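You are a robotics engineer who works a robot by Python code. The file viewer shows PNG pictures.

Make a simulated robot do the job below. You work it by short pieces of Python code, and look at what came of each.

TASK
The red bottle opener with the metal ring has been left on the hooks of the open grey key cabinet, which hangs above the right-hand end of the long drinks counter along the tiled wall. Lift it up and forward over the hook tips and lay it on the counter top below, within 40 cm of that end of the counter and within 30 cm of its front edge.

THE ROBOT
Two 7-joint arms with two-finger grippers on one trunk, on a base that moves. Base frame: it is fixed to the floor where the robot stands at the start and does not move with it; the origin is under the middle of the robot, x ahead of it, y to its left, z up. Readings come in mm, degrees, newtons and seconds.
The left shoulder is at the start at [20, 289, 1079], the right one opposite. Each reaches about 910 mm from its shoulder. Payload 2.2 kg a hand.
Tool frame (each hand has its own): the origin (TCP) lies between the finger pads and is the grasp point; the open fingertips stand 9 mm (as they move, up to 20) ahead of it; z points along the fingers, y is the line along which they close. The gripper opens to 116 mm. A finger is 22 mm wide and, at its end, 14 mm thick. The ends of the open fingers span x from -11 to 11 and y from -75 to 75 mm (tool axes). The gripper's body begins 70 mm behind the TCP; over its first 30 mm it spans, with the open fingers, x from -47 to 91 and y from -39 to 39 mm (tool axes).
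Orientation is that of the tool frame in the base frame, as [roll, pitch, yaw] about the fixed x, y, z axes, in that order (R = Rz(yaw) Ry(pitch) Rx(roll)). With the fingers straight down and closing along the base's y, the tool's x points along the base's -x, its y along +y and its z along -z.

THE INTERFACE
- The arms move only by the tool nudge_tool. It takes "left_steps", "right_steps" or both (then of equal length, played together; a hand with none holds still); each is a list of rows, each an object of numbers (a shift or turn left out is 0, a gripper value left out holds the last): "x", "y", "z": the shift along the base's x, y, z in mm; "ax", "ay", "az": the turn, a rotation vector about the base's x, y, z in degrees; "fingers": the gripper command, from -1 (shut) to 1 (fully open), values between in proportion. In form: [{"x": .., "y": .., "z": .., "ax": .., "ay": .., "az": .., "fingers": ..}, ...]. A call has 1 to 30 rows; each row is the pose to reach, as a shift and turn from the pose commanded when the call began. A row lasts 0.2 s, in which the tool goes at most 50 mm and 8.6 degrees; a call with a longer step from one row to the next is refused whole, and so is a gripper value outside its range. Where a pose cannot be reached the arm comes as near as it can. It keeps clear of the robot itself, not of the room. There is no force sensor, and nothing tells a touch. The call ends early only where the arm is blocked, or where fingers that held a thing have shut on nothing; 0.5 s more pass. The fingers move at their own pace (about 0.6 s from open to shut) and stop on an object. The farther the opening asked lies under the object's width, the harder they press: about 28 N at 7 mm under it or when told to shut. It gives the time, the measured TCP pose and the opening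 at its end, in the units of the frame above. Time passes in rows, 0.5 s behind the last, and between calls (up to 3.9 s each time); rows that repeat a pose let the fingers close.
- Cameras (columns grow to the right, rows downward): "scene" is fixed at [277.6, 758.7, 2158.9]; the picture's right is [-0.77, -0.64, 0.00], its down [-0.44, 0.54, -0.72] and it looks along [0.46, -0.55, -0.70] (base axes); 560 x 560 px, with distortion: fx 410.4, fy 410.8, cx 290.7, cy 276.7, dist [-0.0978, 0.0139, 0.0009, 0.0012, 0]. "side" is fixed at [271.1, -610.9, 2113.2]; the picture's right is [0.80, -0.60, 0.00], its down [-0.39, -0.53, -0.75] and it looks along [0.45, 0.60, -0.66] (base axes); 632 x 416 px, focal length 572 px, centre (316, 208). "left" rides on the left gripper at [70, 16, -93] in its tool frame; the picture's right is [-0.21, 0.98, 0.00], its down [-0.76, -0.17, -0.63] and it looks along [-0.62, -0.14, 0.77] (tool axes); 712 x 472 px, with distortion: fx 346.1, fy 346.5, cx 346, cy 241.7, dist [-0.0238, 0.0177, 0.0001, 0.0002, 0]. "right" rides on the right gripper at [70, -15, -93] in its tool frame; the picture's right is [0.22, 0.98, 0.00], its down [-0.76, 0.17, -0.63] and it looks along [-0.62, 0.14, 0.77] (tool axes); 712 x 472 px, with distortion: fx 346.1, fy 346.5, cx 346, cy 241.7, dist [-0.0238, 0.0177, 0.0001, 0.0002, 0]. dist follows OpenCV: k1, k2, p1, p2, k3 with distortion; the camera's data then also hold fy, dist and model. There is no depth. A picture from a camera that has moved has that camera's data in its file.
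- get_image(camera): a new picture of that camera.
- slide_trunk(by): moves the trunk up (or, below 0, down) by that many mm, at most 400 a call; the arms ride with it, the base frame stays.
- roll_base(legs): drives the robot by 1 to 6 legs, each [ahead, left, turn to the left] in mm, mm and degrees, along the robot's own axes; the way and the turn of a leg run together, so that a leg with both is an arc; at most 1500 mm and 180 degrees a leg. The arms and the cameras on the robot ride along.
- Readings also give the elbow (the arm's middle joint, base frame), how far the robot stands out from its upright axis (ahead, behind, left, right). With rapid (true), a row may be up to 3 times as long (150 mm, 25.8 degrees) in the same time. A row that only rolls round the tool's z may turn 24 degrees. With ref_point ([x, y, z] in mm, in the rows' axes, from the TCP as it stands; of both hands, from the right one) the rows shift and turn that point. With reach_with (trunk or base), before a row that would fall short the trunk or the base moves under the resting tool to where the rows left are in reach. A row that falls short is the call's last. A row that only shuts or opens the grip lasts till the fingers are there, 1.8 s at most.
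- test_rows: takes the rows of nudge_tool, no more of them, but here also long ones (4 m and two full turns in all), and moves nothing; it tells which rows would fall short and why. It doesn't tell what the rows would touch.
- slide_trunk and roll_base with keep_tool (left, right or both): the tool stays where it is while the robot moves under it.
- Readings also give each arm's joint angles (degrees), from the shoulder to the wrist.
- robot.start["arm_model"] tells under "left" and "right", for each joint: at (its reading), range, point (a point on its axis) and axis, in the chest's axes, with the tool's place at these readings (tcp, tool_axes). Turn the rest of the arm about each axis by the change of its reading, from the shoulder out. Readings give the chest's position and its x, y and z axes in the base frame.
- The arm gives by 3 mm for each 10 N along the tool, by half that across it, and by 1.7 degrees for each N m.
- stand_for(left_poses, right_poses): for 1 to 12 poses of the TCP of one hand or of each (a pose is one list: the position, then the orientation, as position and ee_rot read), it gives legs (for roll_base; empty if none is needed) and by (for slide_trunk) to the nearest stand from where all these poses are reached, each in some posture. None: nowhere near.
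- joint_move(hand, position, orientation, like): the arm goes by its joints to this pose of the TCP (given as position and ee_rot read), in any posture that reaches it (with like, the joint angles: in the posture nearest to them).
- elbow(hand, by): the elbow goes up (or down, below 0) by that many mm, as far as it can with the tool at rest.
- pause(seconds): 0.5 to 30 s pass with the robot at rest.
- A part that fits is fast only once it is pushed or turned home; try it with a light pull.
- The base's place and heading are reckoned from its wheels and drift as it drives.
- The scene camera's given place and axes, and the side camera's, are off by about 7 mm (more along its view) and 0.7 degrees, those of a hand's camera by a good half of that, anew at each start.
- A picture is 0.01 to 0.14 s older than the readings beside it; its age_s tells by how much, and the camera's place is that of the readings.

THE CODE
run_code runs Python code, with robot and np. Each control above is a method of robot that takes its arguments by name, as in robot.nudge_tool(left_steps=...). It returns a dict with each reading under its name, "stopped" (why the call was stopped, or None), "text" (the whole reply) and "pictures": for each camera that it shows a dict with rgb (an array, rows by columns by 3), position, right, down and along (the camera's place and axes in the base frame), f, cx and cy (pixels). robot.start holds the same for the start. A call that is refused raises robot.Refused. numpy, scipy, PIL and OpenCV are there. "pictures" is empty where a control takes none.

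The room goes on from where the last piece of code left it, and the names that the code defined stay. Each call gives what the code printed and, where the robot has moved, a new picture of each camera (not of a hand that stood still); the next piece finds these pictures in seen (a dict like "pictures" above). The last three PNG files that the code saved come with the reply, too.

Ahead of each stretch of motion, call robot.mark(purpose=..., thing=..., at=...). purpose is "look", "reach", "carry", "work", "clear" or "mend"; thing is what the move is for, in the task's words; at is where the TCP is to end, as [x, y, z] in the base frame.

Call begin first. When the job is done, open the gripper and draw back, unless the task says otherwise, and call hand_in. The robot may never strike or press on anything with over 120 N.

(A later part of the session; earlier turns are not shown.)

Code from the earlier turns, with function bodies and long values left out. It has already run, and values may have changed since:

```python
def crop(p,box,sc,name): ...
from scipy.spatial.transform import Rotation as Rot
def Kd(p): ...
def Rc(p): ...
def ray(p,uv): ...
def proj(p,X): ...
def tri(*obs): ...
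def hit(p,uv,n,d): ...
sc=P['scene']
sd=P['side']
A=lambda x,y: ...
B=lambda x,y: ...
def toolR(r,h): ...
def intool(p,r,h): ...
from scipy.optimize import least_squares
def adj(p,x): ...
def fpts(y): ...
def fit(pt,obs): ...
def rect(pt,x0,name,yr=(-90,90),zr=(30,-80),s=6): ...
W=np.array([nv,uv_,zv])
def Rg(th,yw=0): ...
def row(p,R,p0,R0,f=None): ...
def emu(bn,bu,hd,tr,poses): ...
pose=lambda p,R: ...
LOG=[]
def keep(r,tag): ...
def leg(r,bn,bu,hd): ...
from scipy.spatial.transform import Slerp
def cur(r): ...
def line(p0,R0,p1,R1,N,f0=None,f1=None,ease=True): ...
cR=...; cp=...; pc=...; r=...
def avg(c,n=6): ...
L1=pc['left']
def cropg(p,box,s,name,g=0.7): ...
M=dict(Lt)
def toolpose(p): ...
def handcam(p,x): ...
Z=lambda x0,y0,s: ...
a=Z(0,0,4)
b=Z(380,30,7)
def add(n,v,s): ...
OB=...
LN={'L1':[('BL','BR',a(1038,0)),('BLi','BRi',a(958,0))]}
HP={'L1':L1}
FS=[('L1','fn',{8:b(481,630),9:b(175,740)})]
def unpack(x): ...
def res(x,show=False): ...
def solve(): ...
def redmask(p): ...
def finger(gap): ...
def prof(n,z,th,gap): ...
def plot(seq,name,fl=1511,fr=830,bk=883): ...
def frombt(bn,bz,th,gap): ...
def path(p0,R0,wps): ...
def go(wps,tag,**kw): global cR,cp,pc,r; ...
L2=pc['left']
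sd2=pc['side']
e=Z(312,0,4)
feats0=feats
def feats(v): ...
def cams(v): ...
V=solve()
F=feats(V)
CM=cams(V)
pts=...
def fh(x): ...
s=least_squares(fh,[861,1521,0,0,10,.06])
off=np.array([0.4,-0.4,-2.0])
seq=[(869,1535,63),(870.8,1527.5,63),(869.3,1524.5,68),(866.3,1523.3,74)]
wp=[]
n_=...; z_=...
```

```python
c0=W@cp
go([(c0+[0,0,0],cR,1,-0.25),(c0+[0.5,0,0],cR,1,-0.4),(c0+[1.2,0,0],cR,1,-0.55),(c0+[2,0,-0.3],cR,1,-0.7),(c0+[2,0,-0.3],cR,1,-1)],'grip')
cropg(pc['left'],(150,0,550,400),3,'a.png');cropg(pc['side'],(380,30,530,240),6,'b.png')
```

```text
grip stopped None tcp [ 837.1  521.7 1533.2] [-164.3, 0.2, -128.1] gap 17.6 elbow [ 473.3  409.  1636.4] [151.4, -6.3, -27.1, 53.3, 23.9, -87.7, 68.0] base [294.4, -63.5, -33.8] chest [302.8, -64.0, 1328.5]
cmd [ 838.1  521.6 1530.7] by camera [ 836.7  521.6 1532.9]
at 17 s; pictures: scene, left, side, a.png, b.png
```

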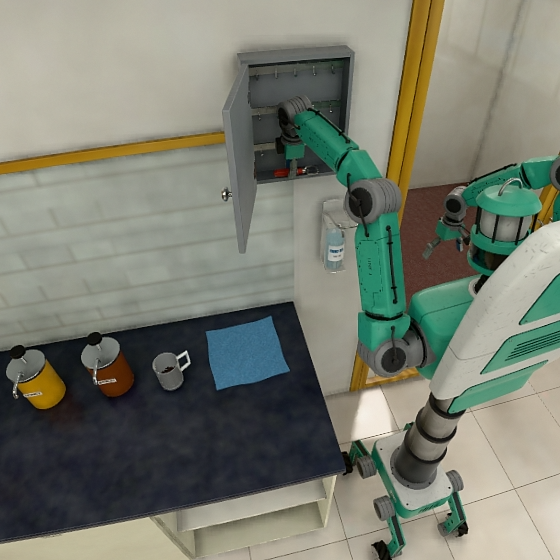

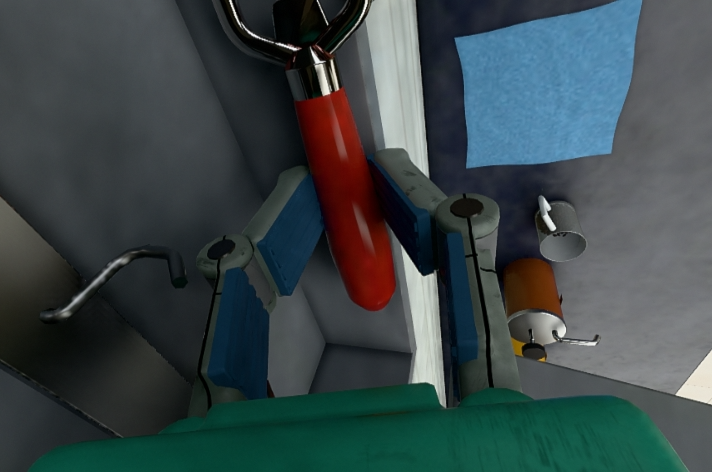

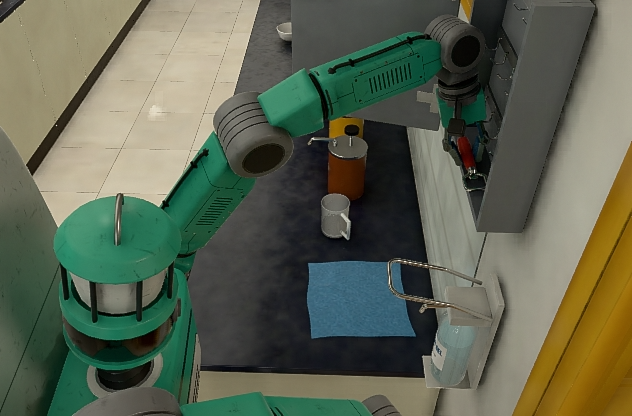

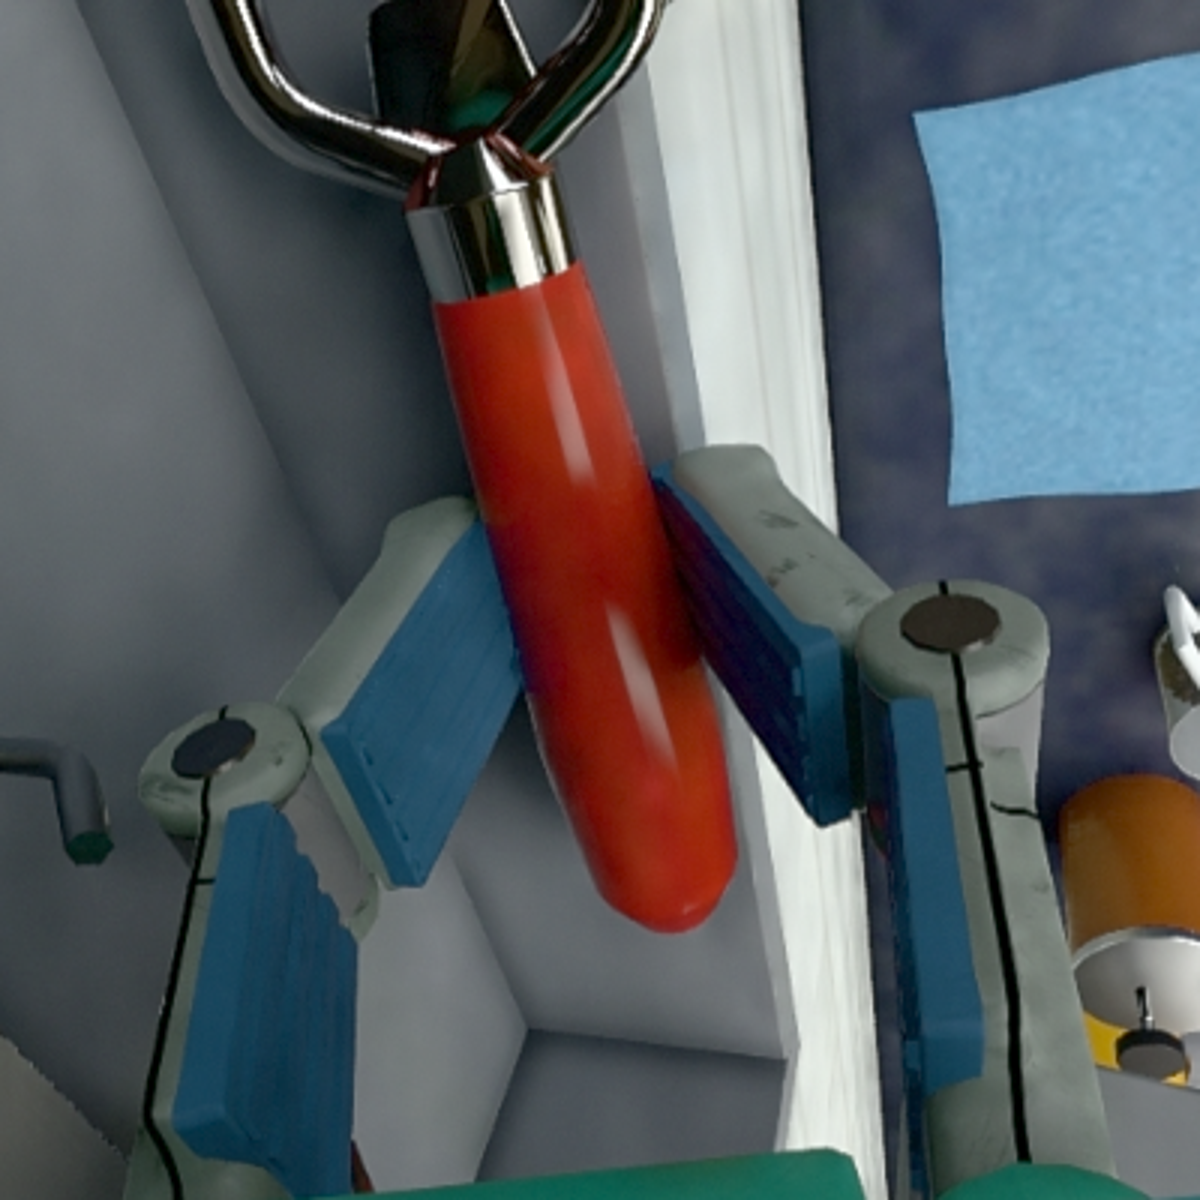

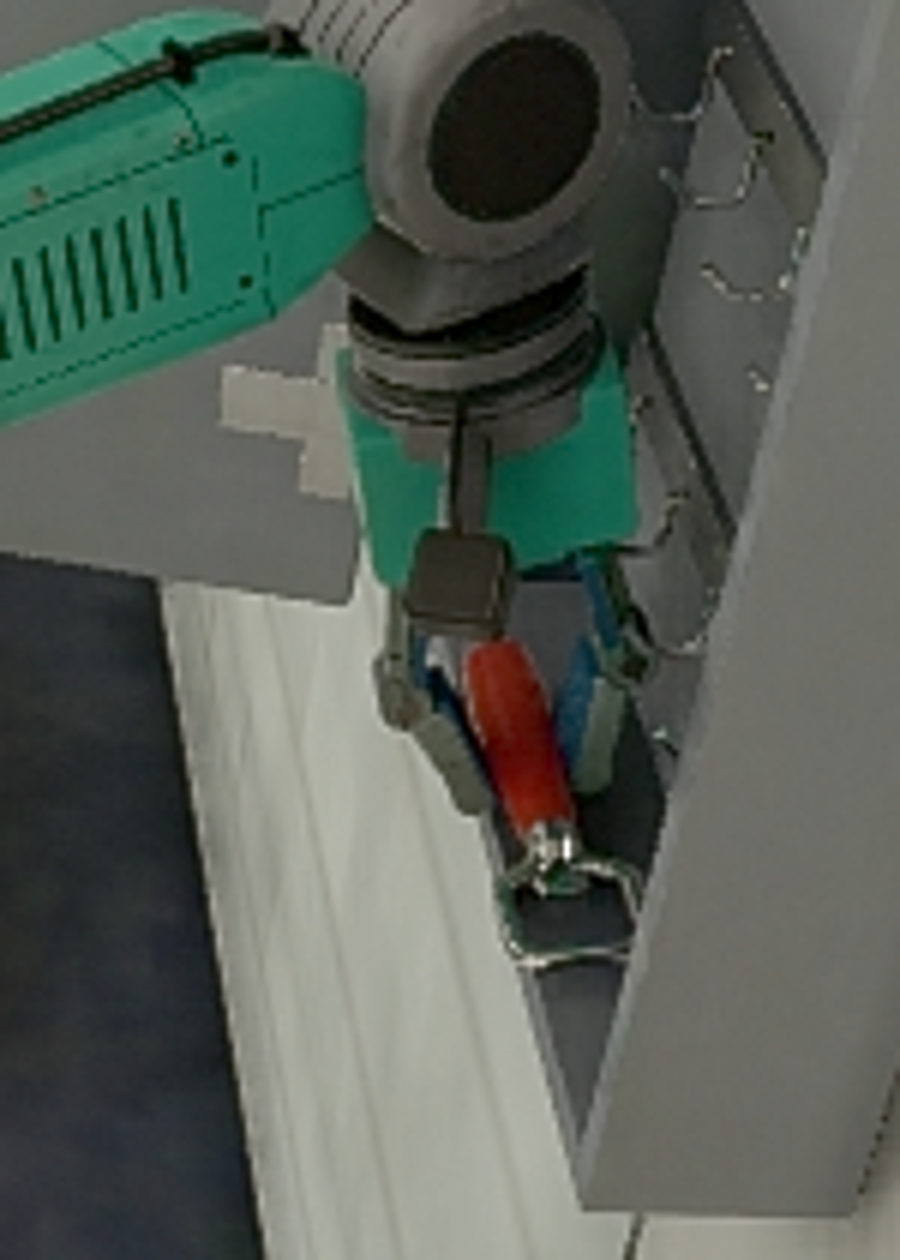

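```python
robot.mark(purpose='carry',thing='red bottle opener',at=[float(a_) for a_ in W.T@[350,710,900]])
c0=W@cp
go([(c0+[0,0,6],cR,1,-1),(c0+[0,0,20],cR,2,-1)],'lift')
cropg(pc['left'],(150,0,550,400),3,'a.png');cropg(pc['side'],(430,100,510,210),10,'b.png');cropg(pc['scene'],(255,140,335,195),12,'c.png')
```

```text
lift stopped None tcp [ 836.9  520.6 1551.8] [-164.4, 0.1, -128.2] gap 17.6 elbow [ 478.9  418.3 1631.2] [150.3, -5.2, -27.3, 47.5, 23.6, -91.7, 69.4] base [294.5, -63.5, -33.8] chest [303.6, -64.1, 1328.5]
cmd [ 838.1  521.6 1550.7] by camera [ 837.6  521.  1552.9]
at 18 s; pictures: scene, left, side, a.png, b.png, c.png
```

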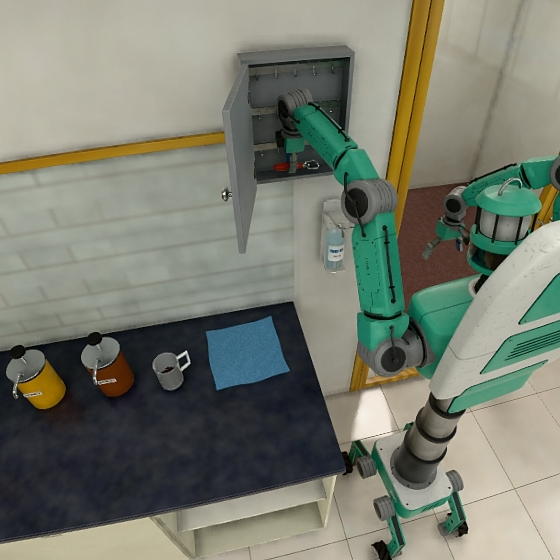

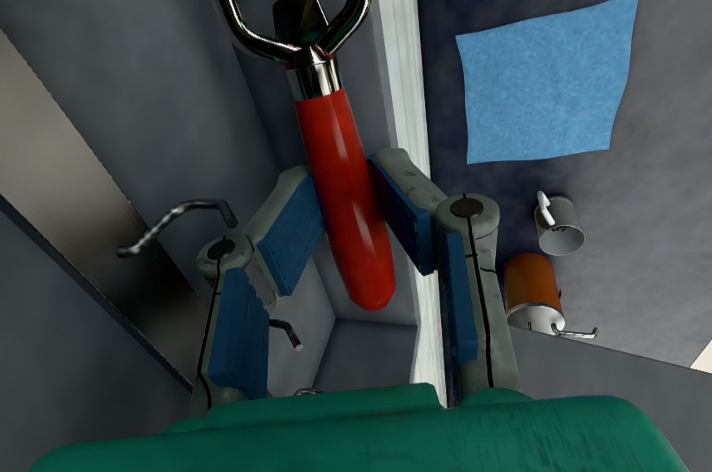

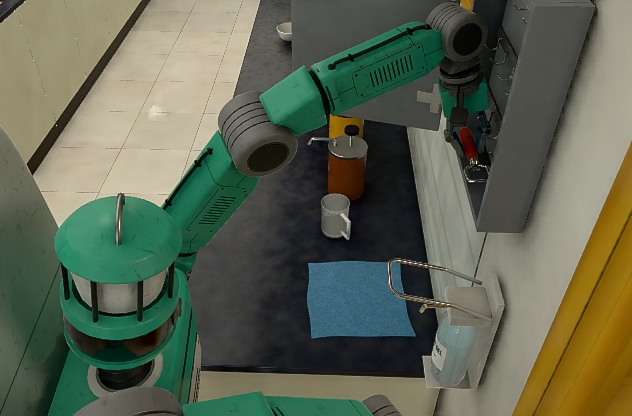

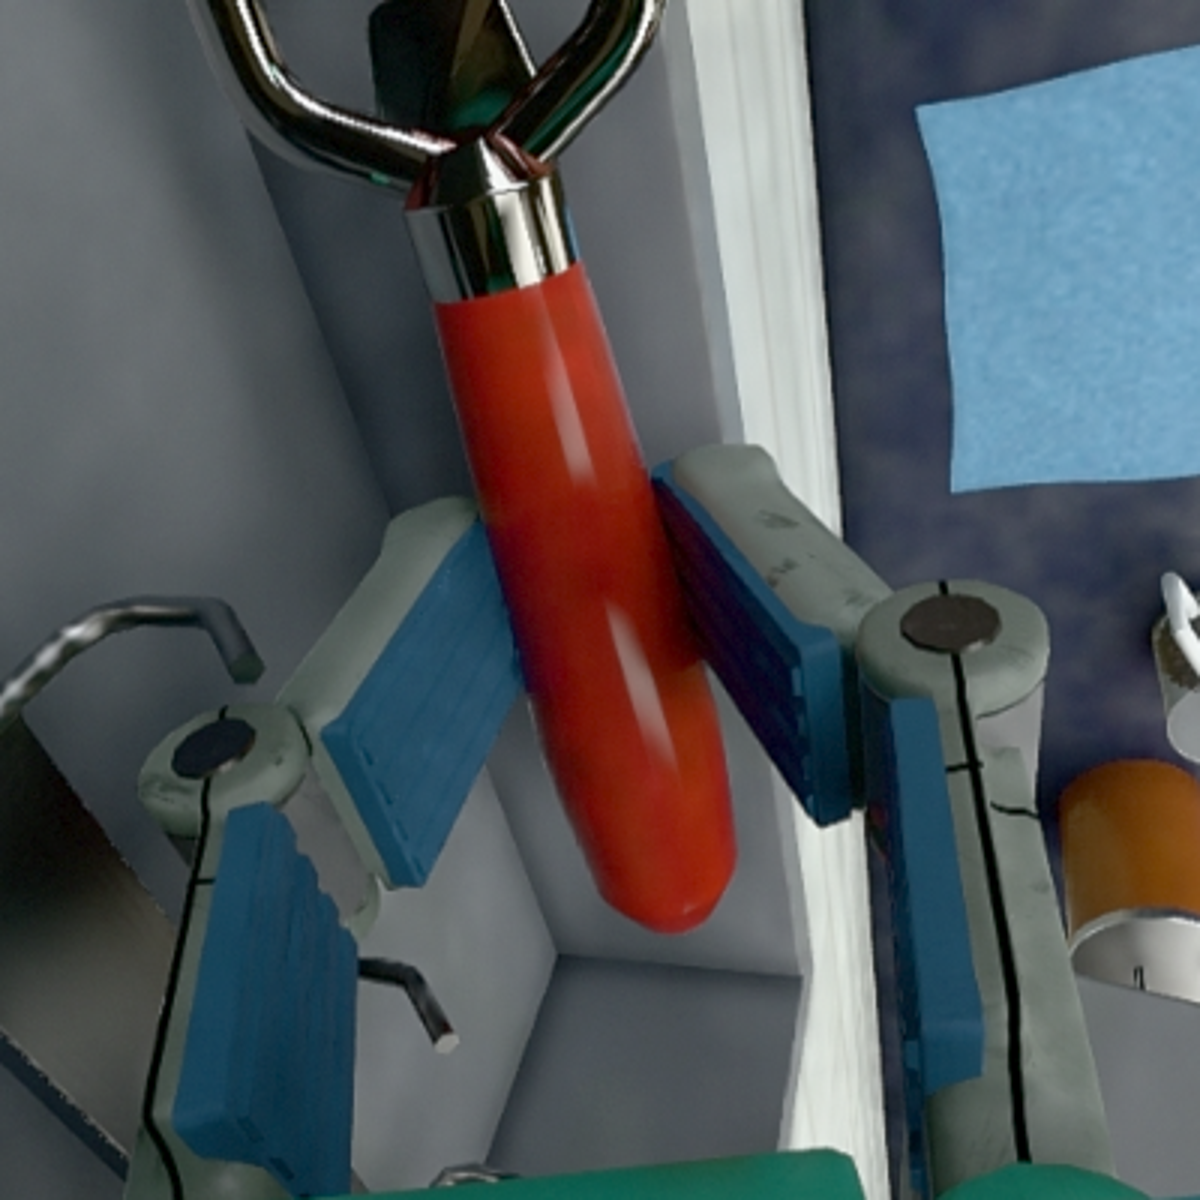

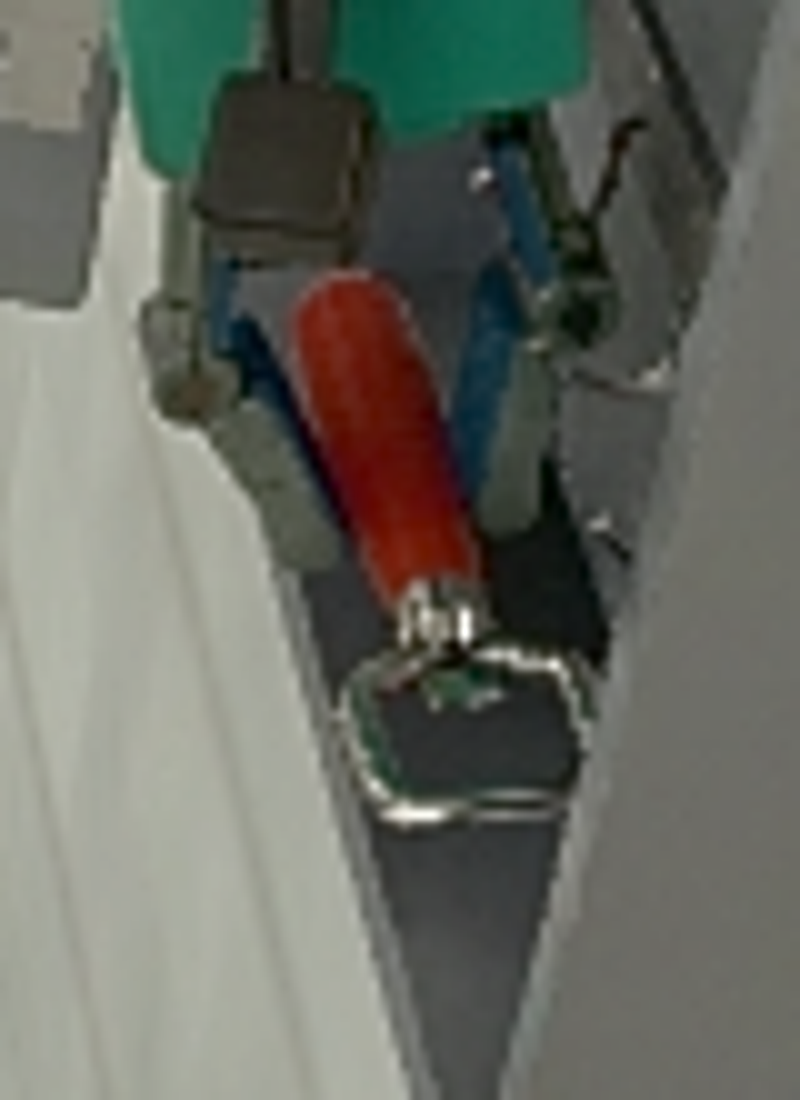

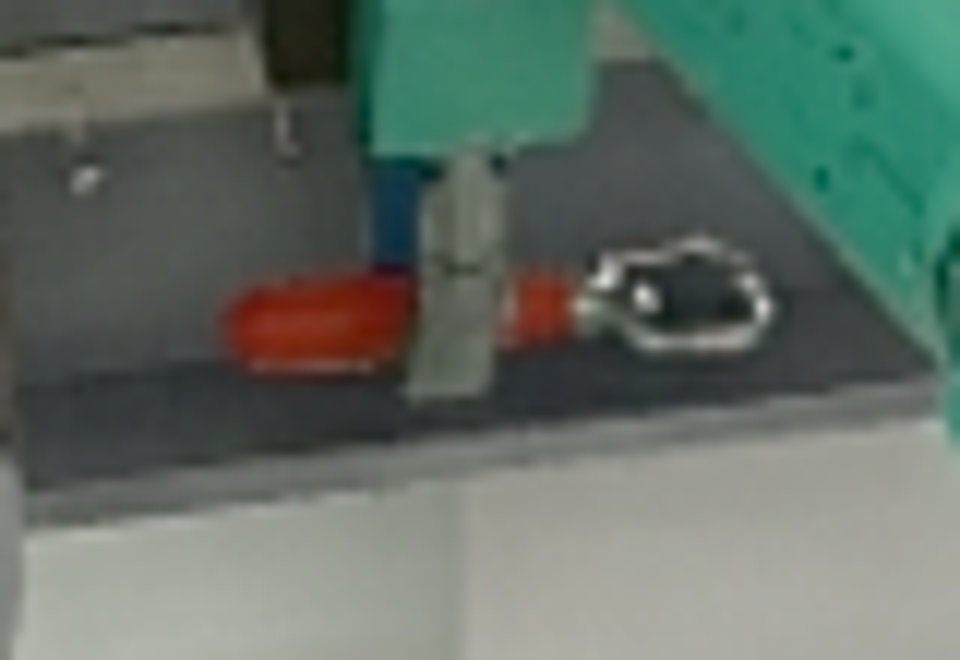

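```python
def inhand(p):
    m=adj(M,V['h']);mk=redmask(p);pts=[]
    for y in list(range(104,158,4))+list(range(222,240,4)):
        xs=np.where(mk[y,280:400])[0]+280;pts+=[ray(m,(xs.min()-.5,y)),ray(m,(xs.max()+.5,y))]
    def fh(x):
        a0=np.array([0,x[0],x[1]]);ad=np.array([-1,x[2],x[3]]);ad/=np.linalg.norm(ad);o_=[]
        for o,v in pts:
            nn=np.cross(v,ad);nn/=np.linalg.norm(nn);t=np.linalg.solve(np.c_[v,-ad,nn],a0-o);o_.append(abs(t[2])-10-.062*min(t[1],22))
        return o_
    s=least_squares(fh,[0,12,0,0]);print('in hand',np.round(s.x,3).tolist(),np.std(s.fun))
inhand(pc['left'])
c0=W@cp
ok=go([(c0+[-15,0,1],cR,1,-1),(c0+[-45,0,2],cR,1,-1),((735,503,1545),Rg(76,-.8),2,-1),((720,500,1540),Rg(77,-.8),1,-1)],'out')
if ok and r['stopped'] is None and r['left_finger_gap']>15:
    lg=leg(r,85,62,-10);print(lg)
    r=robot.roll_base(legs=[lg]);pc=keep(r,'back');inhand(pc['left'])
    cropg(pc['left'],(0,0,712,472),2,'a.png')
```

```text
in hand [-0.676, 16.753, 0.031, -0.01] 0.15020185307776687
out stopped None tcp [ 717.7  499.8 1542. ] [-167.2, -0.2, -128.2] gap 17.6 elbow [ 370.4  353.2 1673. ] [169.5, -13.9, -27.5, 79.2, 23.4, -85.9, 61.8] base [294.4, -63.5, -33.8] chest [301.2, -63.4, 1327.2]
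cmd [ 720.  500. 1540.] by camera [ 717.7  499.9 1541.2]
[-199.73073621784164, -14.13350024165892, 23.799999999999997]
back stopped None tcp [ 350.4  575.5 1543. ] [-167.2, -0.2, -105.2] gap 17.6 elbow [  91.6  306.  1675.6] [169.6, -13.9, -27.6, 79.2, 23.4, -85.9, 61.8] base [111.6, -1.4, -10.4] chest [109.6, -2.2, 1326.6]
in hand [-1.641, 20.5, 0.012, 0.012] 0.17849111350193161
at 21 s; pictures: scene, right, left, side, a.png
```

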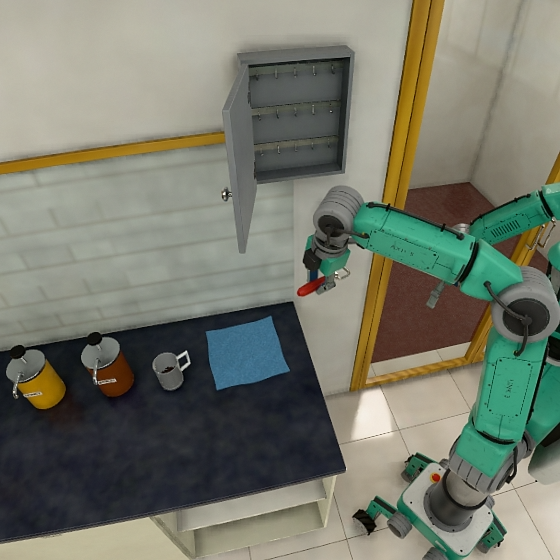

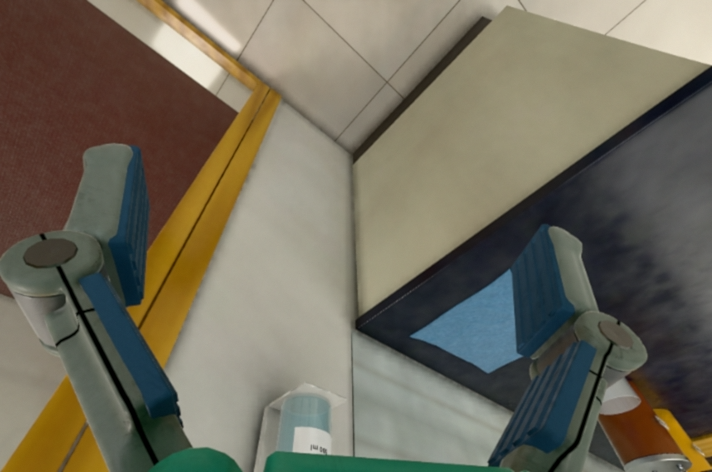

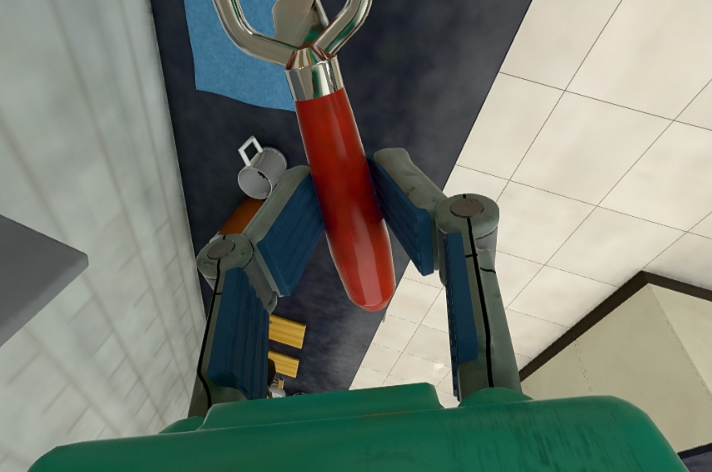

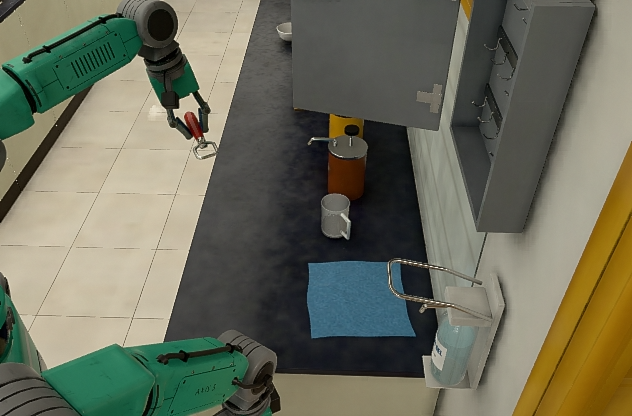

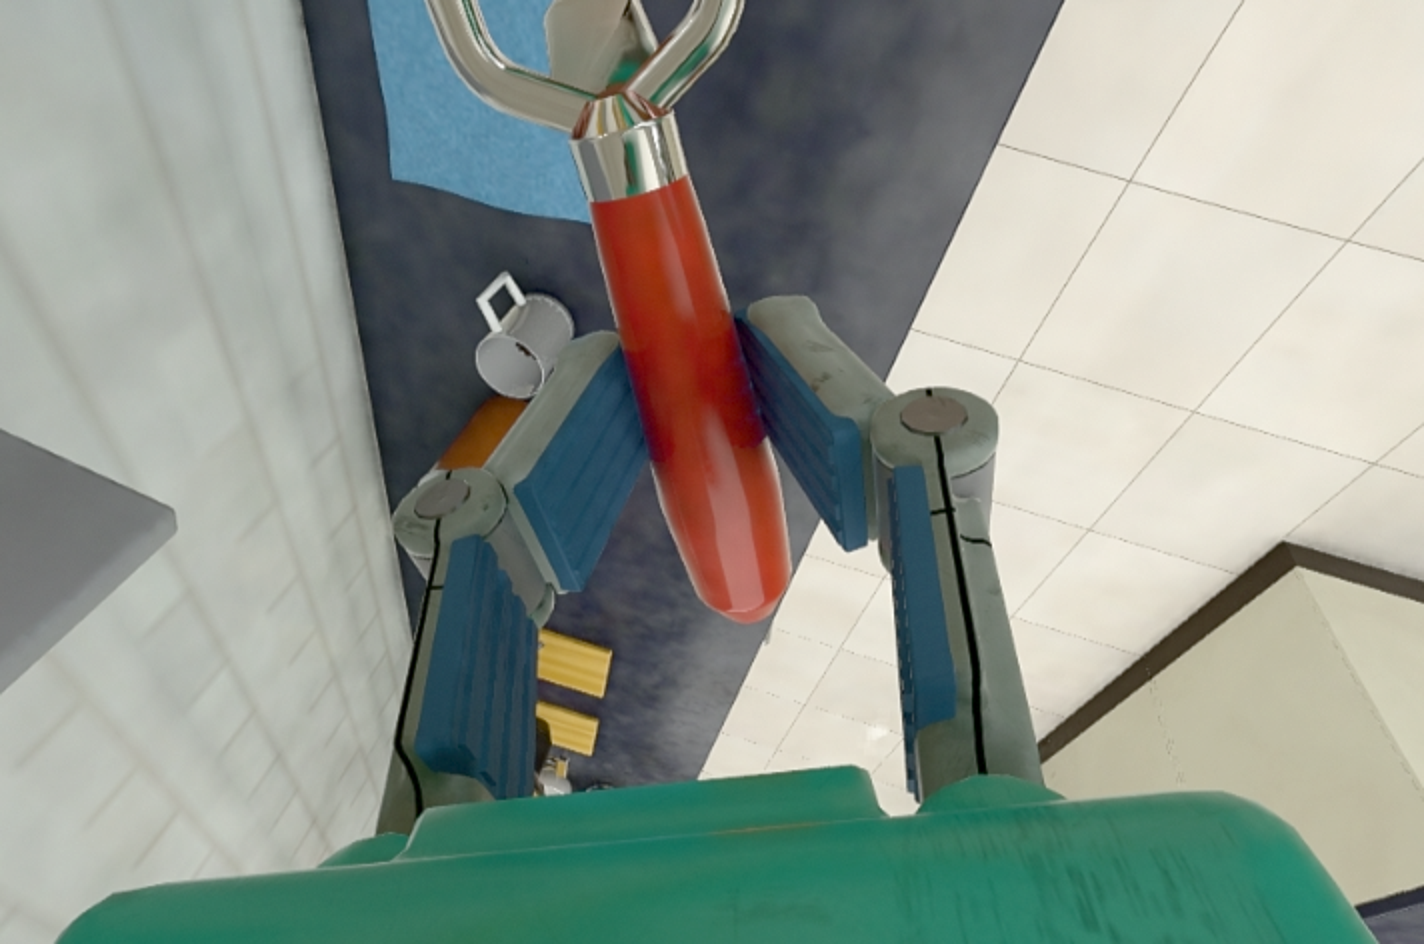

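```python
L3=pc['left']
cp,cR=toolpose(L3)
p1=W.T@[330,725,945];R1=Rg(82,0)
rows=line(cp,cR,p1,R1,17,None,-1)
t=robot.test_rows(left_steps=rows+[row(p1-[0,0,50],R1,cp,cR,-1)]);print(t['text'])
if 'every row' in t['text']:
    r=robot.nudge_tool(left_steps=rows);pc=keep(r,'low');cp,cR=p1,R1;L4=pc['left']
    cropg(pc['left'],(0,0,712,472),2,'a.png');cropg(LOG[1][2]['left'],(0,0,712,472),2,'b.png');cropg(LOG[2][2]['left'],(0,0,712,472),2,'c.png')
```

```text
every row is in reach
low stopped None tcp [331.8 725.3 944.5] [-172.0, 0.1, -127.4] gap 0.1 elbow [ 197.4  593.8 1449.4] [115.7, 20.5, -10.3, 90.2, 20.7, -19.5, 21.1] base [111.4, -1.6, -10.4] chest [114.3, -0.7, 1326.8]
at 26 s; pictures: scene, left, side, a.png, b.png, c.png
```

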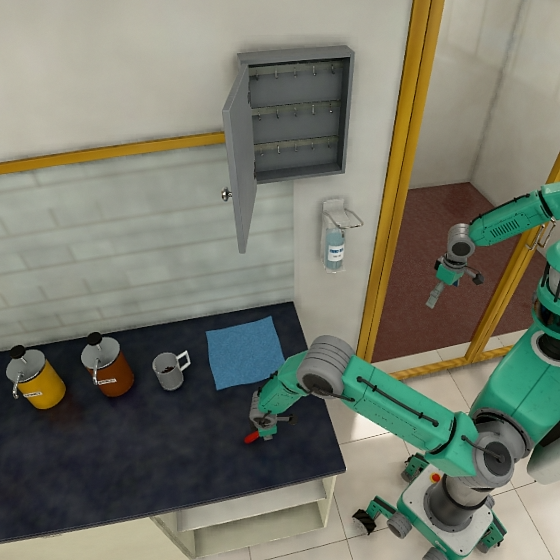

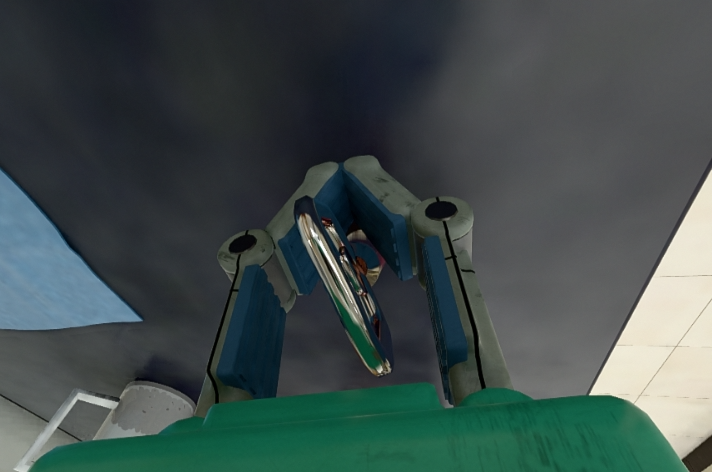

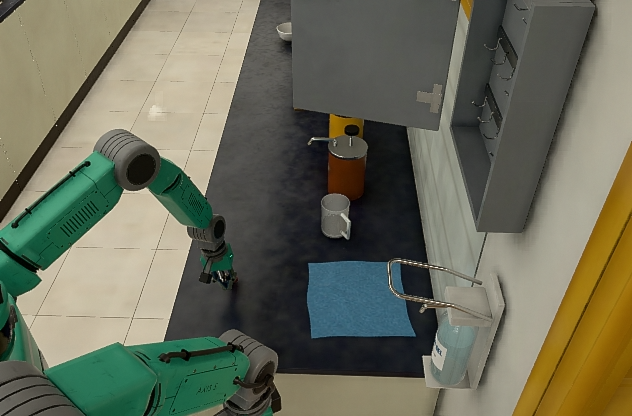

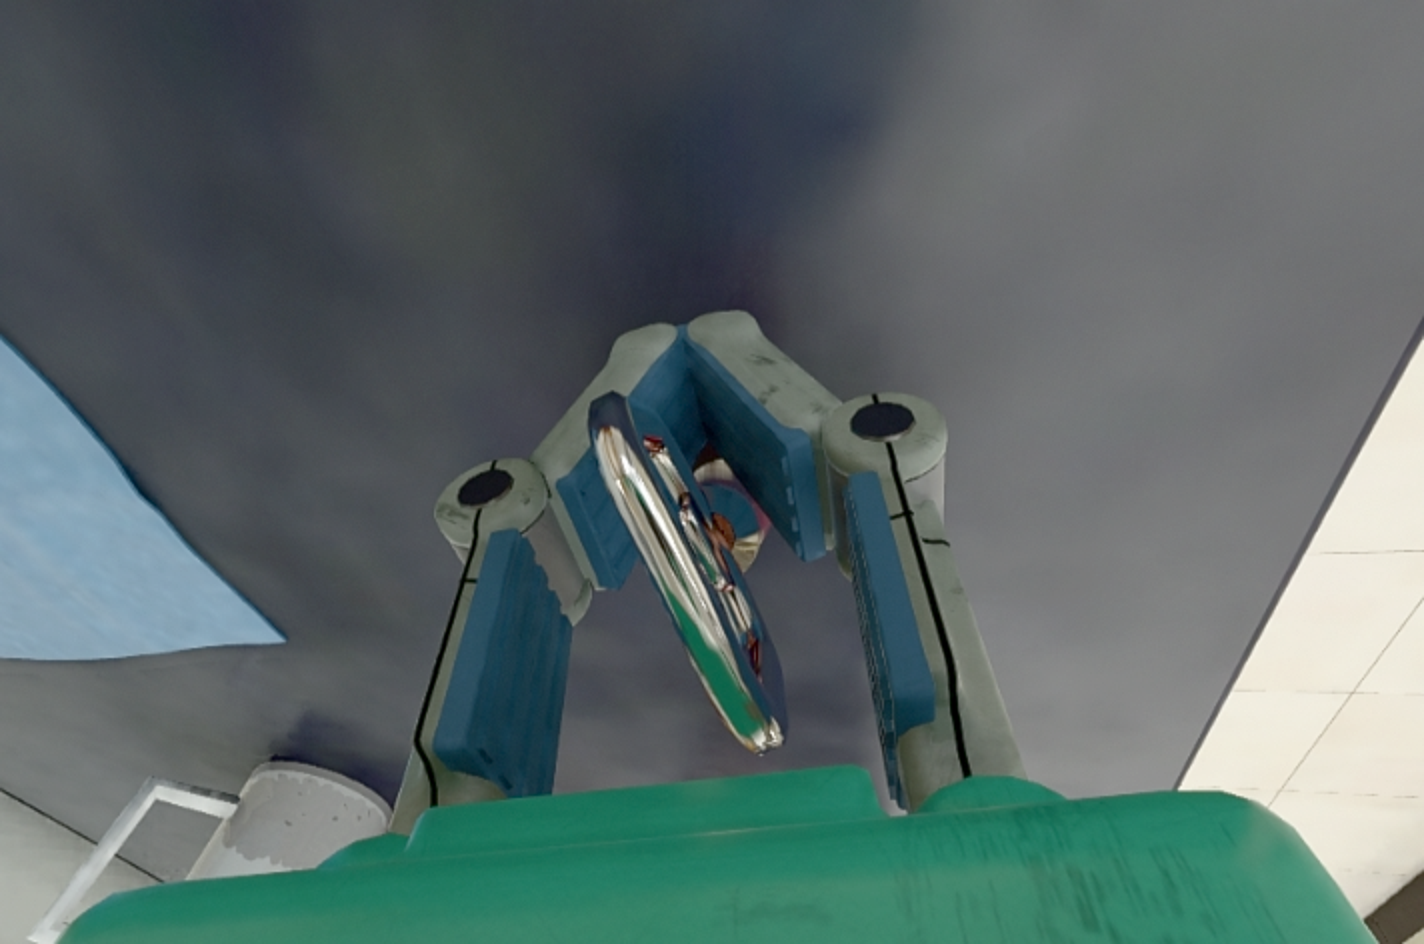

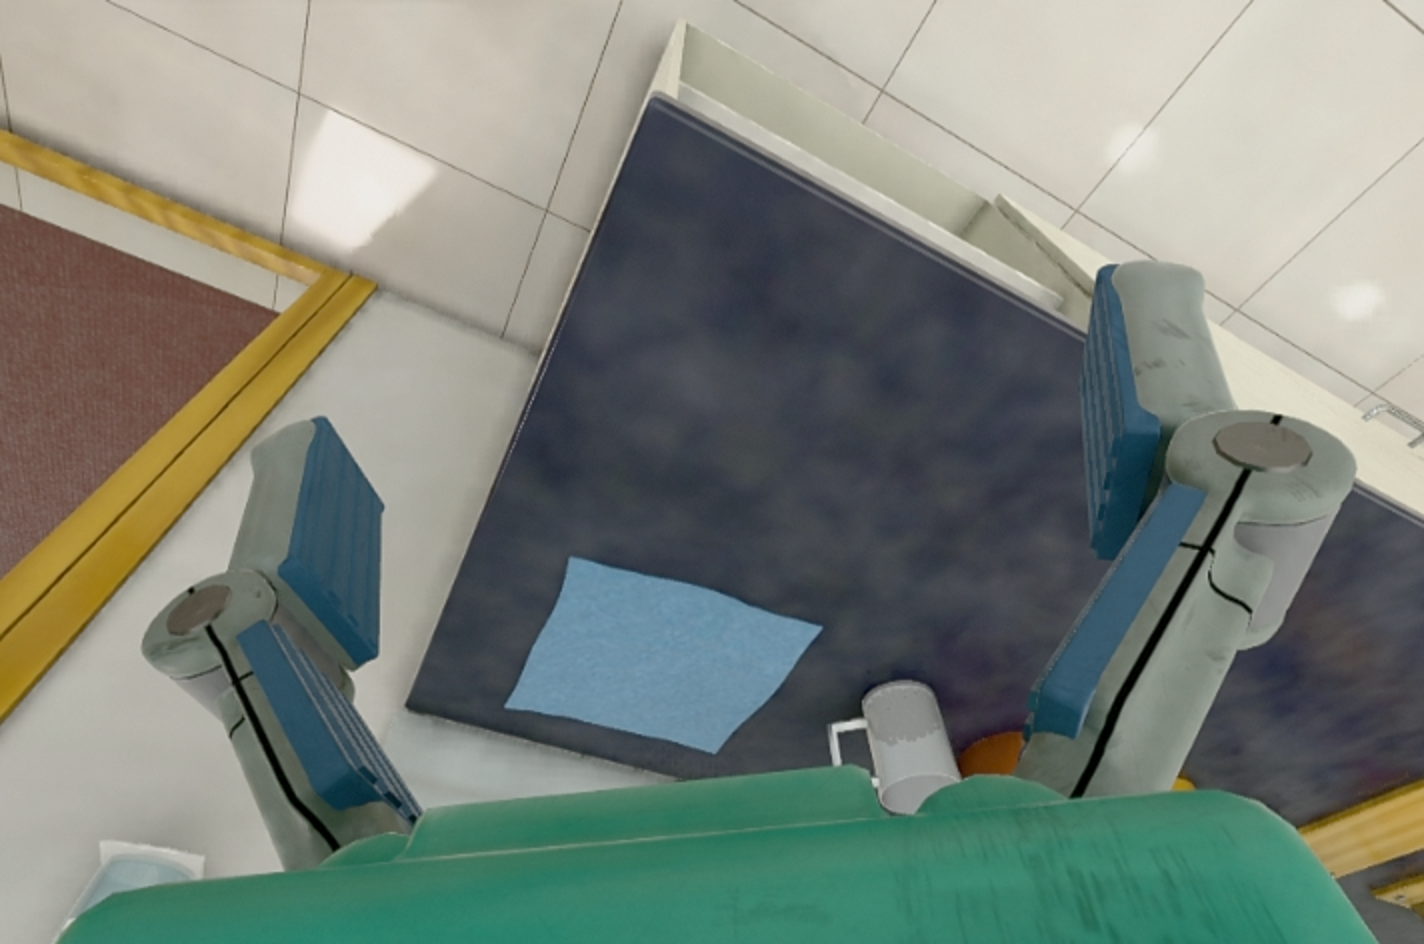

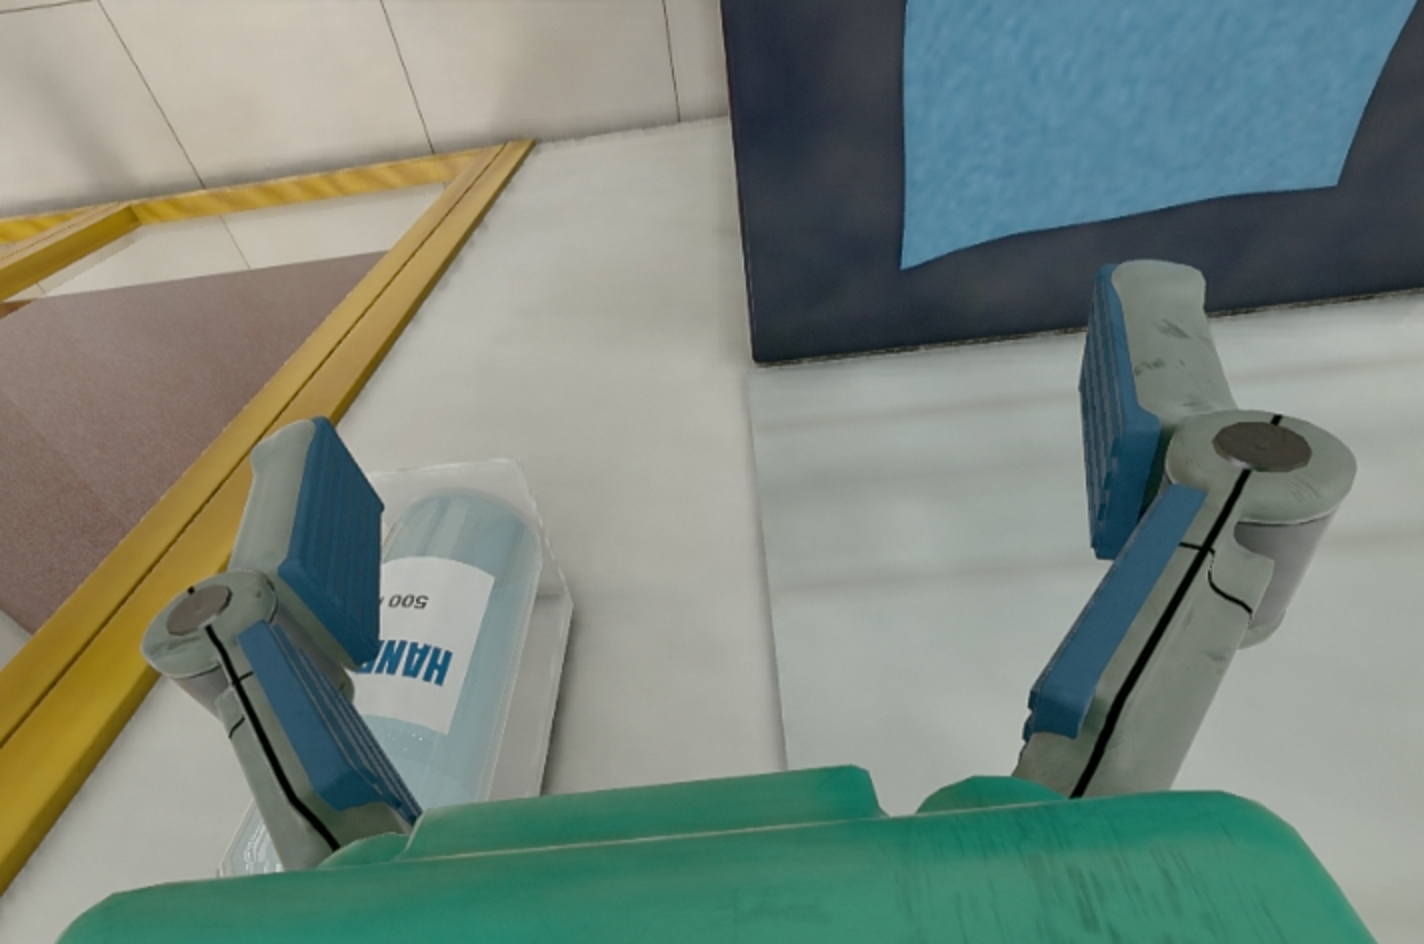

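```python
Rr=robot.get_image(camera='right')['pictures']['right']
cropg(pc['scene'],(225,385,305,460),13,'a.png',.6);cropg(pc['side'],(185,235,260,310),13,'b.png',.55);cropg(L4,(260,140,440,400),5,'c.png',.6)
print(proj(Rr,cp))
```

```text
[[720.5 250.8]]
at 26 s; pictures: a.png, b.png, c.png
```

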